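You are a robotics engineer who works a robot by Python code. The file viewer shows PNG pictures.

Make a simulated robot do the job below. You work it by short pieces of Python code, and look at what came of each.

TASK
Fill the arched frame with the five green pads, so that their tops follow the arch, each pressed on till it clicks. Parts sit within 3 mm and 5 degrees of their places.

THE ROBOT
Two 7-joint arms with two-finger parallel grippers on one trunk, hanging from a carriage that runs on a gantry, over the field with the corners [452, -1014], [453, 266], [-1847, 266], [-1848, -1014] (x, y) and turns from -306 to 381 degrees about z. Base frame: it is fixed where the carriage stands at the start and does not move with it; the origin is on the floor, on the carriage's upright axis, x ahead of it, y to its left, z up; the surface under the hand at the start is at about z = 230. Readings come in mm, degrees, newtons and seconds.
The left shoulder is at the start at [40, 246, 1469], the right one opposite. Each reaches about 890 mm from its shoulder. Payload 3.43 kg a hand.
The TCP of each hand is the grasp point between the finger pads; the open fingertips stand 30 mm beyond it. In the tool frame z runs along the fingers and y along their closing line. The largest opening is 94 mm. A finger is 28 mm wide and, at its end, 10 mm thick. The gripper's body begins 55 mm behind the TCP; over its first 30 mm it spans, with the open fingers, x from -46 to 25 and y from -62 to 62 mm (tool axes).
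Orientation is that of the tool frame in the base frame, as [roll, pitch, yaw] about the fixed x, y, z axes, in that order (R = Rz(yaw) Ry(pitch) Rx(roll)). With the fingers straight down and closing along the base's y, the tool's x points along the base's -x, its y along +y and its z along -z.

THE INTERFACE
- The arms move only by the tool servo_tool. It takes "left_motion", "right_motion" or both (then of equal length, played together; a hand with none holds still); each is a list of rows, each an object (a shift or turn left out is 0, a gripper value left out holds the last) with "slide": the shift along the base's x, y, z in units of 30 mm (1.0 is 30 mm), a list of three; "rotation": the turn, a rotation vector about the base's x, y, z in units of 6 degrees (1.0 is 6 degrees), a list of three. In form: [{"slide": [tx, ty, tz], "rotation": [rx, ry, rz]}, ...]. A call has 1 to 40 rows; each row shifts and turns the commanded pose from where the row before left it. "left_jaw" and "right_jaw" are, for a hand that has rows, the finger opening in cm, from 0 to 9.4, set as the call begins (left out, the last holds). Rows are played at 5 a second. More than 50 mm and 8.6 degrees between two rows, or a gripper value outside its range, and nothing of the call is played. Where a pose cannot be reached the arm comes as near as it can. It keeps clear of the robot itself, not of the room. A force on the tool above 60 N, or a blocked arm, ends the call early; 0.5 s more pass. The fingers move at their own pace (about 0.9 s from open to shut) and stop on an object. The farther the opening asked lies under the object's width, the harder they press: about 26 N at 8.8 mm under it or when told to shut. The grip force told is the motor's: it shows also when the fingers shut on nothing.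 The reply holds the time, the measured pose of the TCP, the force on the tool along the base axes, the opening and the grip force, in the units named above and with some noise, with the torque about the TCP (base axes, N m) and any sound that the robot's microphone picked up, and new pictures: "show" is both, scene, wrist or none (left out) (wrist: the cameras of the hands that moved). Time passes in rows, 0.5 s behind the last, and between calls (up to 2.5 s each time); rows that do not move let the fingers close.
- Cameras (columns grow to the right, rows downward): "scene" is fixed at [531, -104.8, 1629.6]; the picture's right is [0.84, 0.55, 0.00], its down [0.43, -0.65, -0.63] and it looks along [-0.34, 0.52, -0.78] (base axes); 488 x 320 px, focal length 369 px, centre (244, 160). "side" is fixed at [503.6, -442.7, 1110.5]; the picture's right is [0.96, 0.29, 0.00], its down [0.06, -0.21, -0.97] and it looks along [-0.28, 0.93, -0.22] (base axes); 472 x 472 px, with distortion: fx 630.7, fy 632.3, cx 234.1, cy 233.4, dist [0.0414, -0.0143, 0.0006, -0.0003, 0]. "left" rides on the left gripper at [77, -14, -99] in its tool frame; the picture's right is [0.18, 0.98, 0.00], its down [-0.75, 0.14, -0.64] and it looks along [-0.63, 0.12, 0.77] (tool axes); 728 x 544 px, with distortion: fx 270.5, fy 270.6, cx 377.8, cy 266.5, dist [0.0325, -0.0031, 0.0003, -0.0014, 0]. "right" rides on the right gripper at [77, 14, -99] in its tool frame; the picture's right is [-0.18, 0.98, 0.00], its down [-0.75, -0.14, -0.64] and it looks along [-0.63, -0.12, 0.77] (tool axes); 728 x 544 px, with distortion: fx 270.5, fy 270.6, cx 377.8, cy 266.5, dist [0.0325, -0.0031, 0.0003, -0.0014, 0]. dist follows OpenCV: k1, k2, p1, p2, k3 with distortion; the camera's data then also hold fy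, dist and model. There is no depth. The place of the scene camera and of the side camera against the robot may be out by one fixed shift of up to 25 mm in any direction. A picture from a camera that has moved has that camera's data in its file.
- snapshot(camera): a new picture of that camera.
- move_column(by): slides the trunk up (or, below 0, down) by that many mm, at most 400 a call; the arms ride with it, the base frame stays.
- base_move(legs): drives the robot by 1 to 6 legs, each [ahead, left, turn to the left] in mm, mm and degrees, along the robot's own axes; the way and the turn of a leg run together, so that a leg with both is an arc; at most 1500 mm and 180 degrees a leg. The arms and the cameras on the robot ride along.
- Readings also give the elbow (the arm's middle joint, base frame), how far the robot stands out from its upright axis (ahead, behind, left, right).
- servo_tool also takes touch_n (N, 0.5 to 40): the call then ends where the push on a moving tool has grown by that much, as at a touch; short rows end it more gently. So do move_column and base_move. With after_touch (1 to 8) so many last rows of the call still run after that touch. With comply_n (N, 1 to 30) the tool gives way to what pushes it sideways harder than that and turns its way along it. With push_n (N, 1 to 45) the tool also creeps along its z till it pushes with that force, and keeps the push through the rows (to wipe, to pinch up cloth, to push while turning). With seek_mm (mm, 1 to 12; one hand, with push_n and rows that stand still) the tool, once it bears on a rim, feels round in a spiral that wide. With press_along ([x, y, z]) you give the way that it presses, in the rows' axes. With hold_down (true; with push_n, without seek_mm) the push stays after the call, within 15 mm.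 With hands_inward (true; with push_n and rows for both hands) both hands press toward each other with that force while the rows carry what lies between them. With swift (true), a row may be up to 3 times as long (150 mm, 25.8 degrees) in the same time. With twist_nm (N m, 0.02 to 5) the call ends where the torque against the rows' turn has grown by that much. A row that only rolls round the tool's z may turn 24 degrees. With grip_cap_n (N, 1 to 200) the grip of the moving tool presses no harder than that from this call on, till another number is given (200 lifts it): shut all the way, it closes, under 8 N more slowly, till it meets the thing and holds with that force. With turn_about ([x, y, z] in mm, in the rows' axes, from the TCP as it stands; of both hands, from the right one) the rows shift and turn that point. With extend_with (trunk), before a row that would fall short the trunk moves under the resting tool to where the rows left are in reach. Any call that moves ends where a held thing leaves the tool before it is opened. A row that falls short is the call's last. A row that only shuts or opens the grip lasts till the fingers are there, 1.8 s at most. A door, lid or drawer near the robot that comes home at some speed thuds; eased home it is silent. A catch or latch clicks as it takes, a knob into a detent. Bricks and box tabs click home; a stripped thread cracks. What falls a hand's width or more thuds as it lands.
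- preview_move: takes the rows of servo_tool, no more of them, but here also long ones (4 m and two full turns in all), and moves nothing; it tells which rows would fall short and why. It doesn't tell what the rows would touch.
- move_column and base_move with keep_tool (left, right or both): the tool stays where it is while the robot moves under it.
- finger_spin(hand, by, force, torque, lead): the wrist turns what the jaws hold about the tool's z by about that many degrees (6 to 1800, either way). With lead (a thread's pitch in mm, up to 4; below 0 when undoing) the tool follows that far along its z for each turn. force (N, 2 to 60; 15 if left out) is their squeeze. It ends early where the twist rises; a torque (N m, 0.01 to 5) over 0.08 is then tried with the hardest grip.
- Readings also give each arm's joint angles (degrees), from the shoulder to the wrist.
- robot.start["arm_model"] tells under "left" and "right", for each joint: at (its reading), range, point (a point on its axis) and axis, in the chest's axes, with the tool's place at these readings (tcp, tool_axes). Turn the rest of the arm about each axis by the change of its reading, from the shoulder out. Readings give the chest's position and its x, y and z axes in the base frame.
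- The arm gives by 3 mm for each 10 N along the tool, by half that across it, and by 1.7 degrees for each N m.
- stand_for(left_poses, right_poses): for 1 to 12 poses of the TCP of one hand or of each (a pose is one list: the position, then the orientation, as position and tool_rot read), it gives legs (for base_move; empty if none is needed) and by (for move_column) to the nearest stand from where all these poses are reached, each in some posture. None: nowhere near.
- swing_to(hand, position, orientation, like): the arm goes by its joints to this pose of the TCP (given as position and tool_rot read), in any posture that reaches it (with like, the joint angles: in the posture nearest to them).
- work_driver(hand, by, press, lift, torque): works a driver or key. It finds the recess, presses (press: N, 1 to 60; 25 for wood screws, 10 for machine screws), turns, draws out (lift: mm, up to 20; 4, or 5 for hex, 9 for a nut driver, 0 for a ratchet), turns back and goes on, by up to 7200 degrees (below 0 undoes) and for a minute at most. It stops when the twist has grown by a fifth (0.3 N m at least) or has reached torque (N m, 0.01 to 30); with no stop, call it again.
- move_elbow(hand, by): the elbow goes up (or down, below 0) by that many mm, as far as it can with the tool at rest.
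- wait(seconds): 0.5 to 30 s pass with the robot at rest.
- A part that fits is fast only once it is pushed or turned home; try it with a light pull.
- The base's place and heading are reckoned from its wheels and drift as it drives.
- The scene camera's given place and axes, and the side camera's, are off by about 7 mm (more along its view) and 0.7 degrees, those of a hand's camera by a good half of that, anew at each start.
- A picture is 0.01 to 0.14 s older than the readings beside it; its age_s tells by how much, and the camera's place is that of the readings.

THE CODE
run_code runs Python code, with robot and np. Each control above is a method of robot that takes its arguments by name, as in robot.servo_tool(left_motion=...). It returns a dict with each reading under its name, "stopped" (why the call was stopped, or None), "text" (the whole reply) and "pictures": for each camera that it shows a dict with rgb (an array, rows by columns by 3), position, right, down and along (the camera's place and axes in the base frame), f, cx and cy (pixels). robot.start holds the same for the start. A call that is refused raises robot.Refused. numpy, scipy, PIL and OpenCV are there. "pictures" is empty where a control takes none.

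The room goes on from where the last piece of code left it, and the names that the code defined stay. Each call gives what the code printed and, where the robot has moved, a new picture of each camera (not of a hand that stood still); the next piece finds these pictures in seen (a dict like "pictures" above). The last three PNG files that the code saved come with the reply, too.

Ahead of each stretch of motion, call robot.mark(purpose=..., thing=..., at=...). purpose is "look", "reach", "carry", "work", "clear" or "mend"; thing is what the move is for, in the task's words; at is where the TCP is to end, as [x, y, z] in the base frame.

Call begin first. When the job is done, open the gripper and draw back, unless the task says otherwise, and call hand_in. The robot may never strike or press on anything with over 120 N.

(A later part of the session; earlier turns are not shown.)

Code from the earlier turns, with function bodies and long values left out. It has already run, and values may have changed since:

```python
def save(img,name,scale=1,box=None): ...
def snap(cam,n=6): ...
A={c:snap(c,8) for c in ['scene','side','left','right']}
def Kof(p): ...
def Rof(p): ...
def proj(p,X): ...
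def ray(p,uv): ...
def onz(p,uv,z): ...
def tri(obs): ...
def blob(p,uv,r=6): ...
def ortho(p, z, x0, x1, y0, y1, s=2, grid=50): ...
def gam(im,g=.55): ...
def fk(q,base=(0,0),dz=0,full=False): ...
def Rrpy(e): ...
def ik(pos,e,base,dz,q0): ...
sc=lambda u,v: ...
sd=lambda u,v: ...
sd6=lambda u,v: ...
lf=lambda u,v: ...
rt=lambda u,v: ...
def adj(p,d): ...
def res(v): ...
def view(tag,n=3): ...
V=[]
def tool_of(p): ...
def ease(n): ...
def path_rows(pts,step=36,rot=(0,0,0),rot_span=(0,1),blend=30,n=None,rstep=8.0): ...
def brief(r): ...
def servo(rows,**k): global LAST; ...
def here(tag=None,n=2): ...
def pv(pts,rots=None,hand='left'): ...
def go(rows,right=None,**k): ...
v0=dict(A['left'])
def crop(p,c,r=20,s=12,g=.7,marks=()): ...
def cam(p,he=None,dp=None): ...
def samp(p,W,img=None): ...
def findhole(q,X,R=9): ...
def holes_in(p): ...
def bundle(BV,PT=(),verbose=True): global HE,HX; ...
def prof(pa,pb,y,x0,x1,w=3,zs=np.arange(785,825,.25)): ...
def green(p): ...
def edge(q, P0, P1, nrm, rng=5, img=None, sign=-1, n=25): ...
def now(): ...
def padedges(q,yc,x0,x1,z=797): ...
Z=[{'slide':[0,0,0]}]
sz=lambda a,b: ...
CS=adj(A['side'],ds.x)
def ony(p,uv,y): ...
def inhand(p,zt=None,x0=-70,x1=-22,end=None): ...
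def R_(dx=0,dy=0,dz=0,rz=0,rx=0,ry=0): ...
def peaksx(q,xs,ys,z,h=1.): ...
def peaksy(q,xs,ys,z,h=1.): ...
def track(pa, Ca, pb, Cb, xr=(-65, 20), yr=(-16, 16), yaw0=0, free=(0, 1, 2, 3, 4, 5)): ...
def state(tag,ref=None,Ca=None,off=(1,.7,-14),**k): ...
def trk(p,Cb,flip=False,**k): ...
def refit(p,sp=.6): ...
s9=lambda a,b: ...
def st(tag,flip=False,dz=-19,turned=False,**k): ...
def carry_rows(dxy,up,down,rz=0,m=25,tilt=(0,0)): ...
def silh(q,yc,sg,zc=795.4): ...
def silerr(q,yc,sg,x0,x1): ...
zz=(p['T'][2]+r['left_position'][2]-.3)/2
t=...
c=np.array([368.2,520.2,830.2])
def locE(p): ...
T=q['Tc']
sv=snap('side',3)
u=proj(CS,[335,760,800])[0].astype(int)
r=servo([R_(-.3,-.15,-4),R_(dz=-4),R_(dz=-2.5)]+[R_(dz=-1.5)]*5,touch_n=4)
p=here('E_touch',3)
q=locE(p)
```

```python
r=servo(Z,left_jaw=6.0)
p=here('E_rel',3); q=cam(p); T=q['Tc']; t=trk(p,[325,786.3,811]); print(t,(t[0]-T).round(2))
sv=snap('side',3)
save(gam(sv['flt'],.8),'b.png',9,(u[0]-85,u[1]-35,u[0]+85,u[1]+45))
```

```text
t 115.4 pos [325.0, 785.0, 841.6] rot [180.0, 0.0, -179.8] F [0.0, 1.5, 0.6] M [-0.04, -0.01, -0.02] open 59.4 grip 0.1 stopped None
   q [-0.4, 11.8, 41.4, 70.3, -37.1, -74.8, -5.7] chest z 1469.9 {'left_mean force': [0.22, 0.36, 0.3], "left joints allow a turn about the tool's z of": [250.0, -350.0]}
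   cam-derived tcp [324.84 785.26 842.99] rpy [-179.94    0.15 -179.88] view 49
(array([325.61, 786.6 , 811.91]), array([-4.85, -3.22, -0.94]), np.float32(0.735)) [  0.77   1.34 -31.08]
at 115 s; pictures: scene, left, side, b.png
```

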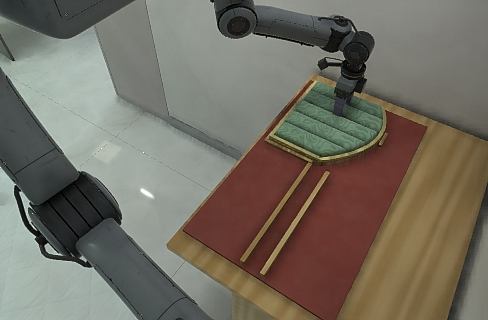

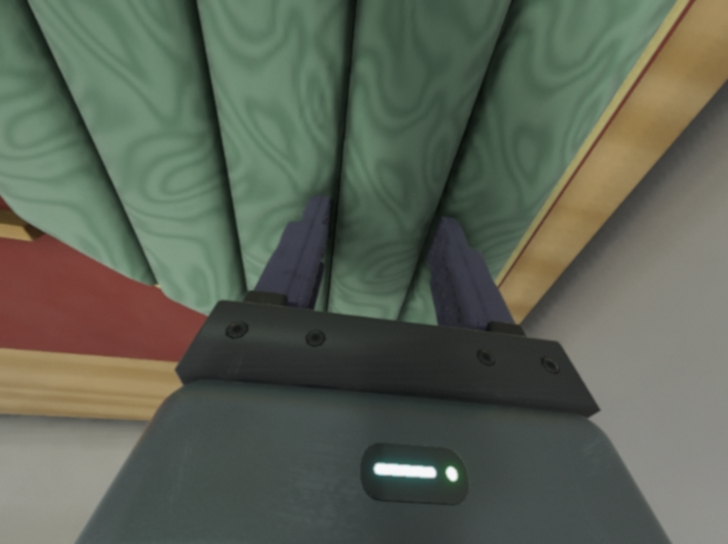

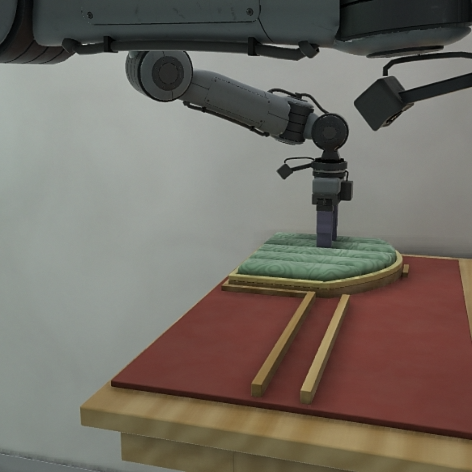

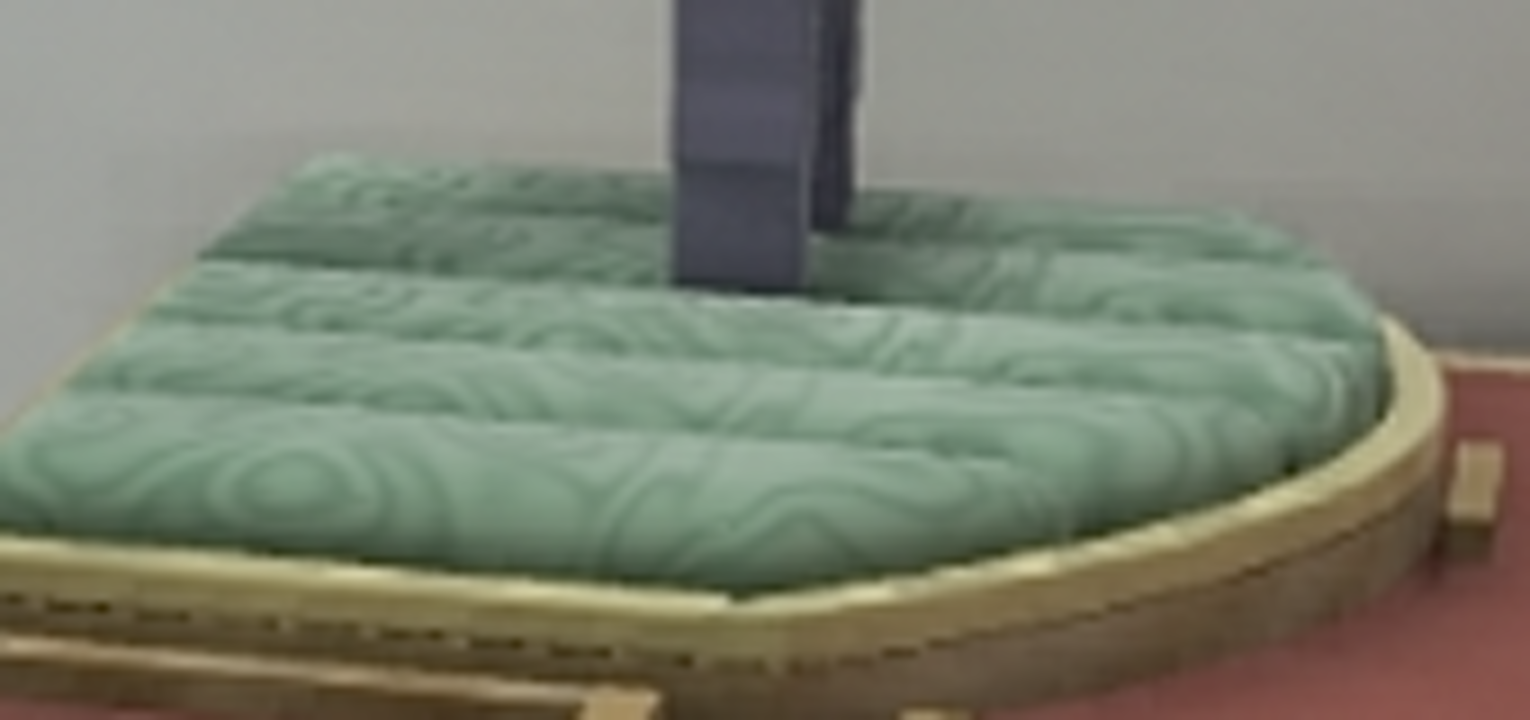

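```python
robot.mark(purpose="work",thing="longest green pad",at=[325.5,786,842])
r=servo([R_(dz=5),R_(.5,1,2),R_(),R_(dz=-2.5),R_(dz=-2.5),R_(dz=-2),R_(dz=-2),R_(dz=-2)]+Z*2,left_jaw=1.6)
p=here('E_press',3); q=cam(p); T=q['Tc']; t=trk(p,T+[0,0,-34],xr=(-70,-30),free=(0,1,2,5)); print(t,(t[0]-T).round(2))
sv2=snap('side',3)
save(gam(sv2['flt'],.8),'b.png',9,(u[0]-85,u[1]-35,u[0]+85,u[1]+45))
```

```text
t 117.5 pos [325.6, 785.5, 843.7] rot [-179.9, -0.1, -179.9] F [-4.3, -5.0, 15.8] M [-0.08, 0.09, 0.06] open 16.5 grip 0.0 stopped None
   q [-0.3, 11.8, 41.5, 70.3, -37.4, -75.1, -5.7] chest z 1470.0 {'left_mean force': [-3.94, -5.67, 15.77], "left joints allow a turn about the tool's z of": [250.0, -350.0], 'heard': 'snap'}
   cam-derived tcp [324.56 786.11 842.99] rpy [ 179.98   -0.01 -179.94] view 50
(array([324.62, 786.99, 808.16]), array([ 0.  ,  0.  , -0.02]), np.float32(0.753)) [  0.06   0.88 -34.83]
at 118 s; pictures: scene, left, side, b.png
```

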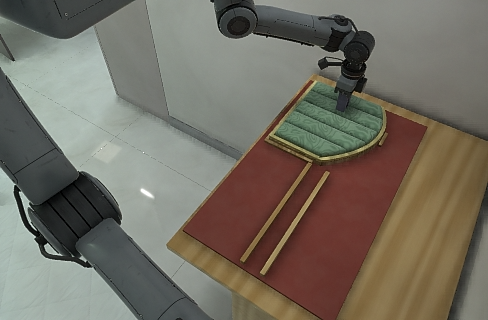

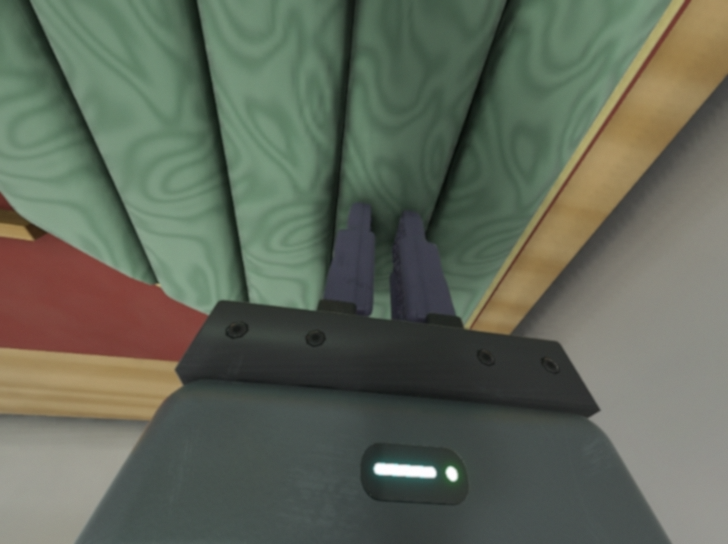

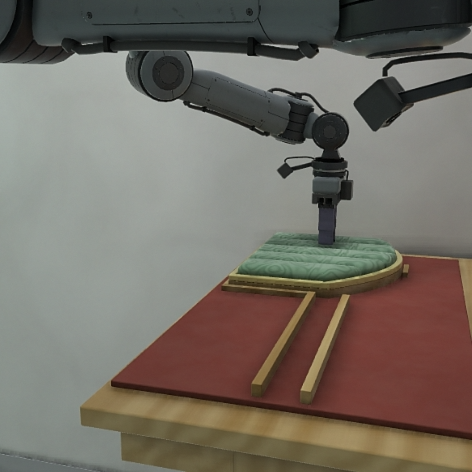

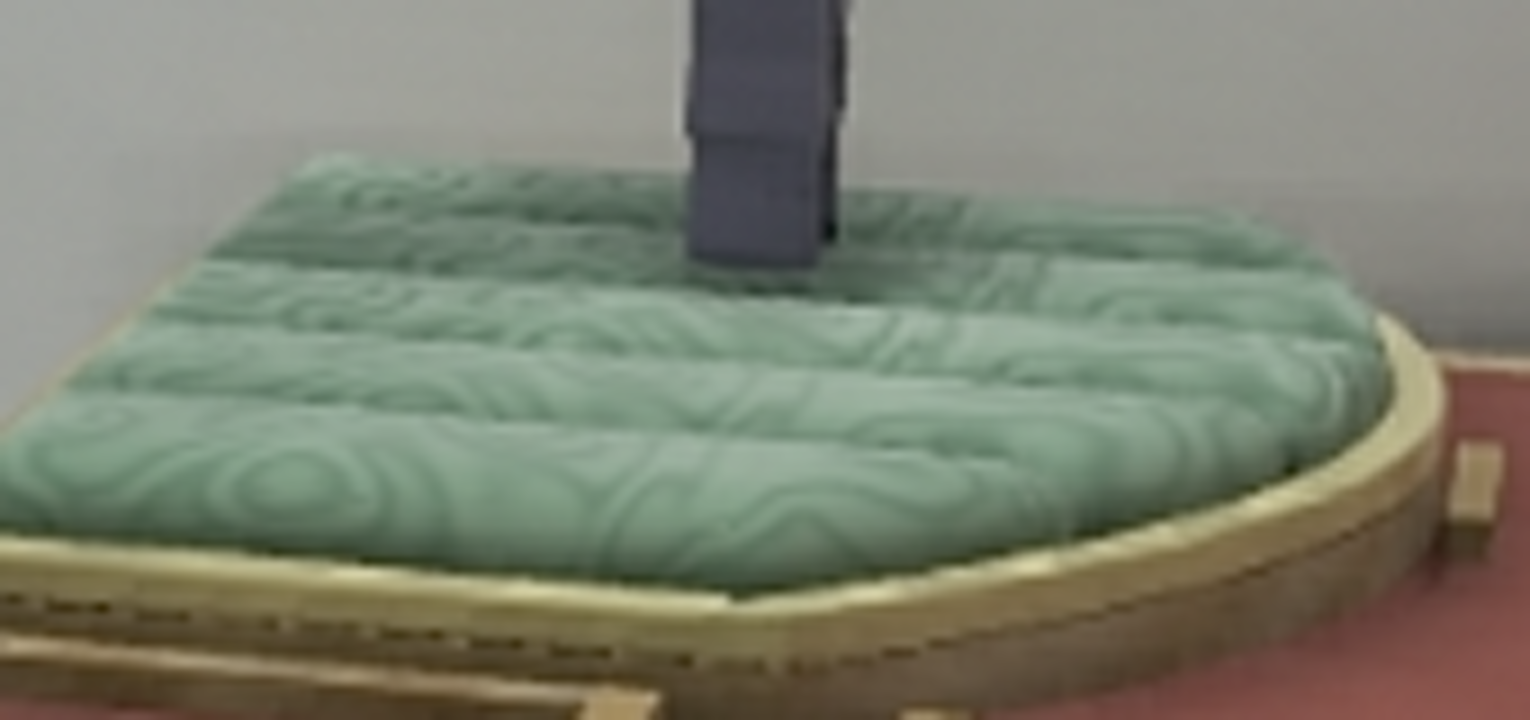

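```python
robot.mark(purpose="clear",thing="longest green pad",at=[280,750,955])
r=servo([R_(dz=7),R_(dz=11)])
c=np.array(r['left_position'])
r=go(path_rows([c,[280,750,955]],step=30),left_jaw=9.4)
p=here('final',3); q=cam(p)
for nm,x,y in [('C',281.75,612.64),('D',291.75,670.6),('A',314.3,728.56),('E',326.75,786.5),('B',301.75,844.5)]:
    t=trk(p,[x,y,810.3],xr=(-65,-5 if nm in 'AE' else 15),yr=(-13,13),free=(0,1,5)); print(nm,(t[0]-[x,y,810.3]).round(1),t[1][2],t[2])
save(ortho(q,803,170,500,550,910,3.5,grid=0),'a.png')
sv=snap('side',3); save(gam(sv['flt'],.8),'b.png',7,(215,215,425,305))
sc_=snap('scene',3); save(np.hstack([A['scene']['rgb'][70:320,160:440],sc_['rgb'][70:320,160:440]]),'c.png',3)
```

```text
t 118.3 pos [326.2, 787.0, 856.2] rot [-179.9, 0.0, -179.8] F [0.8, -0.1, 0.6] M [0.02, 0.01, 0.01] open 16.2 grip 0.2 stopped None
   q [0.0, 10.7, 43.5, 73.0, -39.1, -77.6, -5.5] chest z 1469.8 {"left joints allow a turn about the tool's z of": [250.0, -360.0]}
t 120.1 pos [279.3, 748.7, 956.7] rot [-179.8, 0.0, -179.8] F [0.4, 1.0, 0.1] M [0.02, 0.02, -0.05] open 93.8 grip 0.0 stopped None
   q [4.6, -8.2, 63.8, 101.5, -51.4, -100.0, -12.9] chest z 1469.9 {"left joints allow a turn about the tool's z of": [180.0, -270.0]}
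   cam-derived tcp [278.65 748.28 954.92] rpy [-179.91    0.03 -179.97] view 51
C [-2.3 -0.2  0. ] -0.17 0.97
D [-2.  -0.2  0. ] -0.55 0.965
A [-2.2 -0.4  0. ] -0.14 0.83
E [-2.2 -0.9  0. ] -0.44 0.955
B [-2.3 -0.8  0. ] -0.06 0.892
at 120 s; pictures: scene, left, side, a.png, b.png, c.png
```

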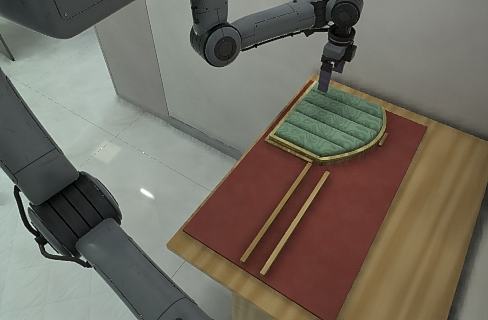

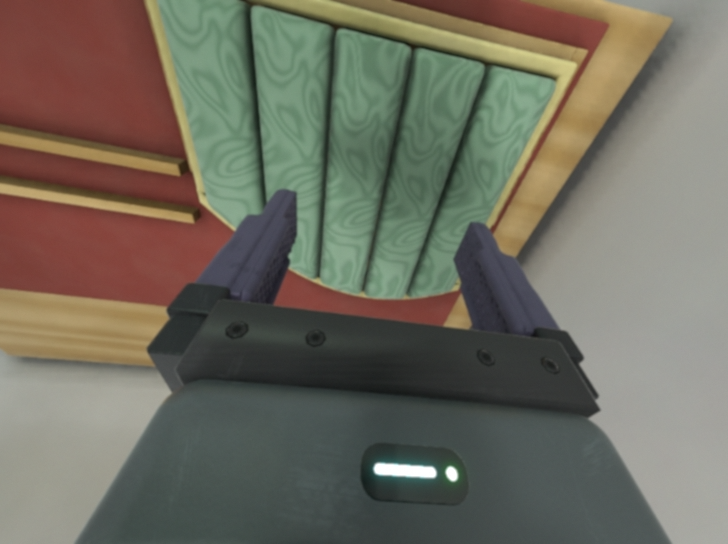

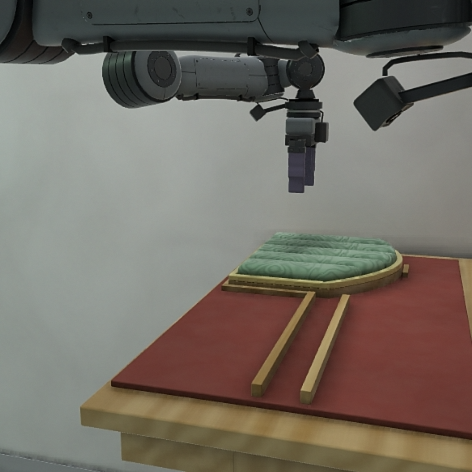

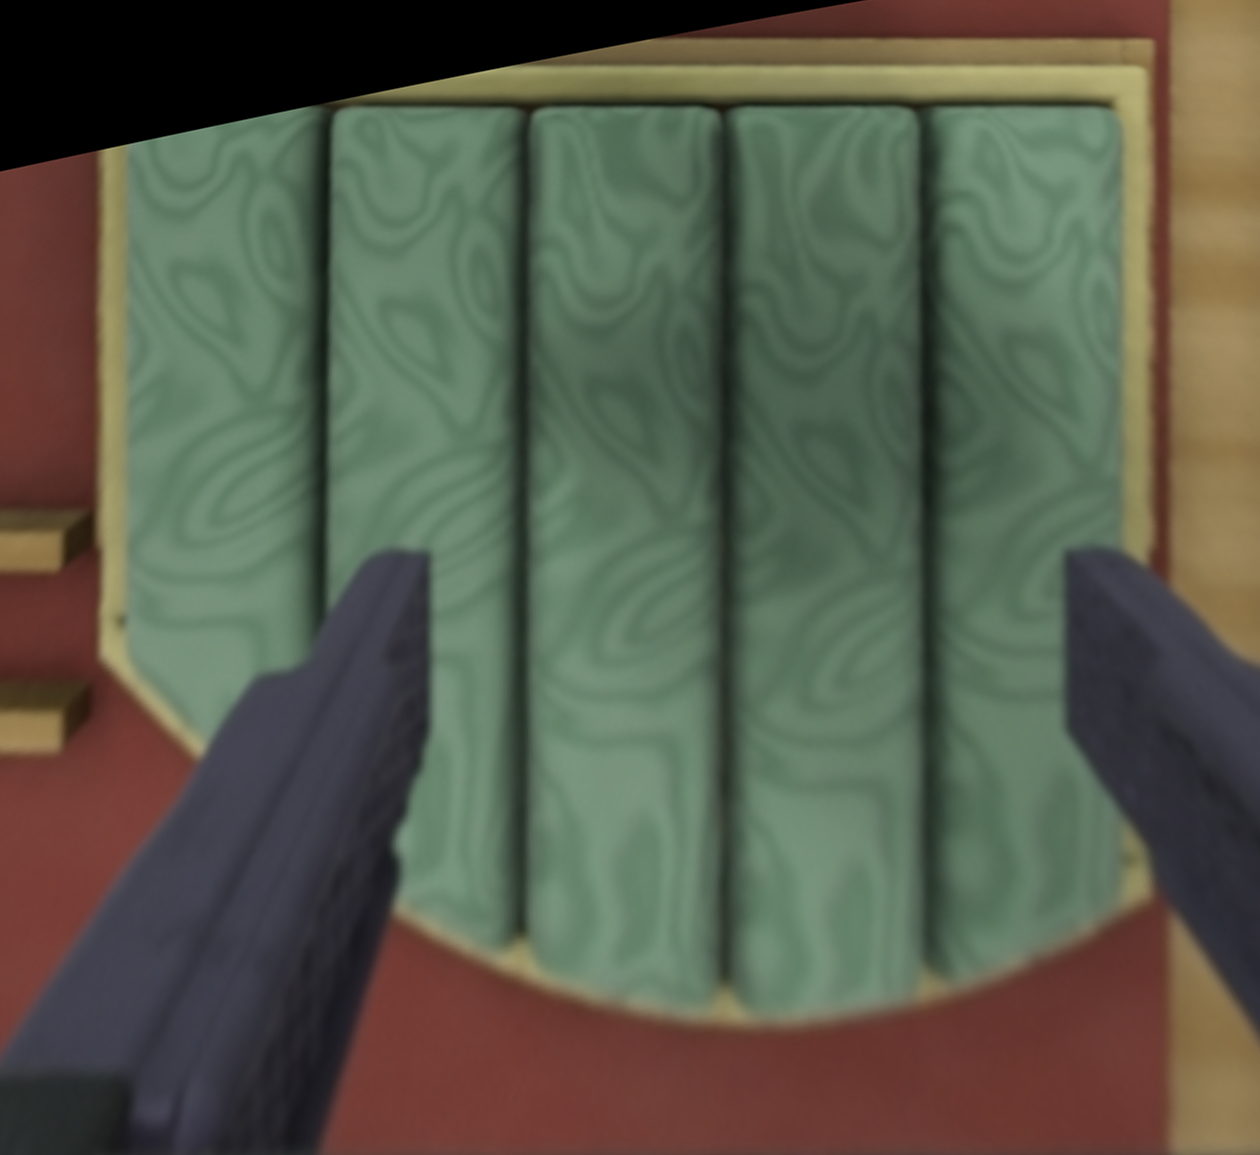

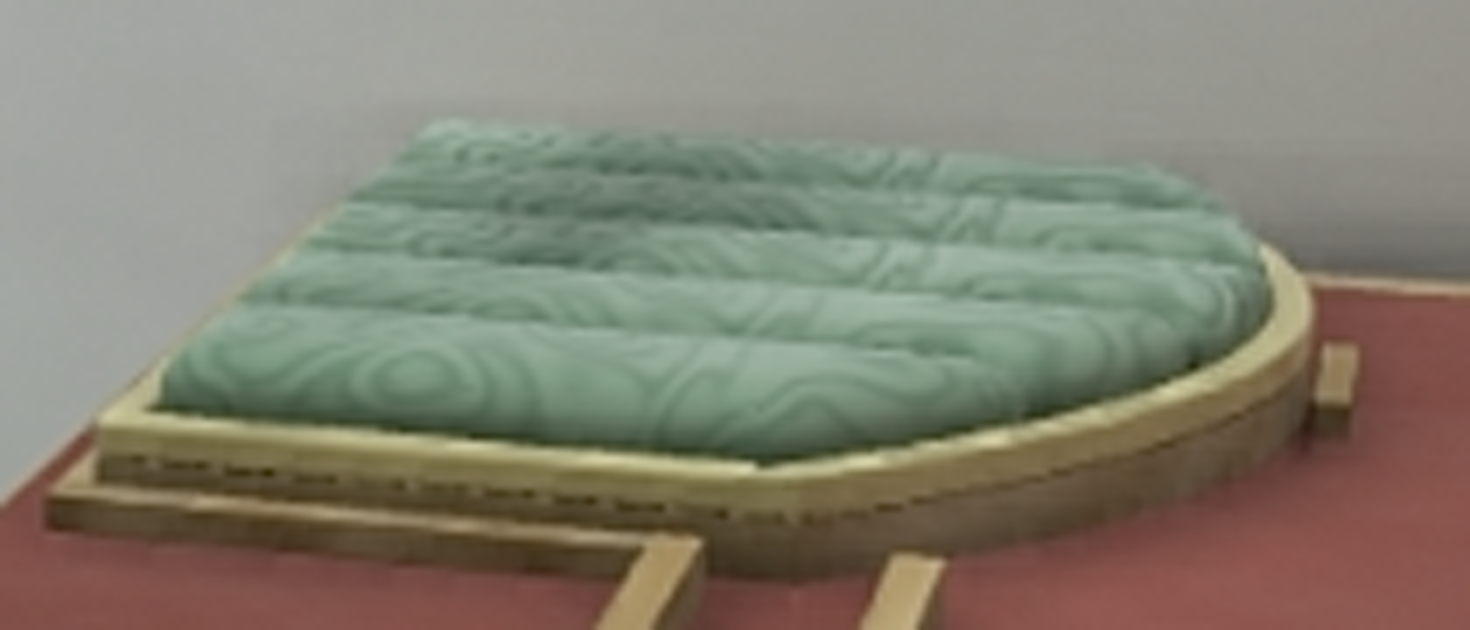

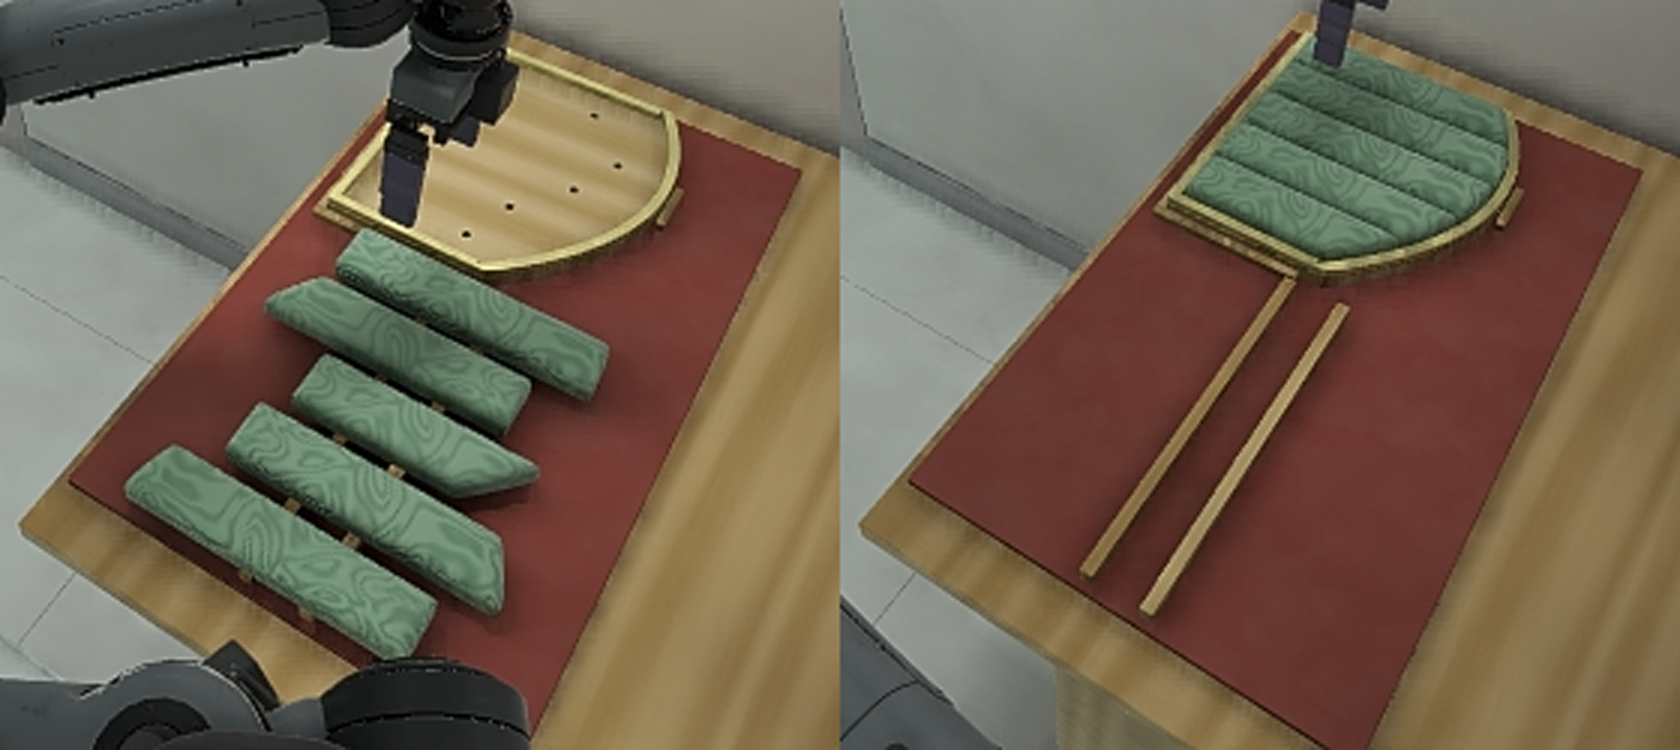

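```python
E=edge(q,[188,715,790.3],[188,860,790.3],[-1,0,0],3); print('rim outer now',np.median(E[:,0]).round(2),'earlier 189.9')
for y in [670.6,728.56,786.5,844.5]:
    E=edge(q,[201,y-12,797],[201,y+12,797],[-1,0,0],2); print(y,'pad end',np.median(E[:,0]).round(2),'nominal 201.8')
```

```text
rim outer now 188.1 earlier 189.9
670.6 pad end 200.5 nominal 201.8
728.56 pad end 200.4 nominal 201.8
786.5 pad end 200.4 nominal 201.8
844.5 pad end 200.4 nominal 201.8
at 120 s; pictures: none, as the robot has not moved
```

Request:
hand_in()

```text
Handed in.
```

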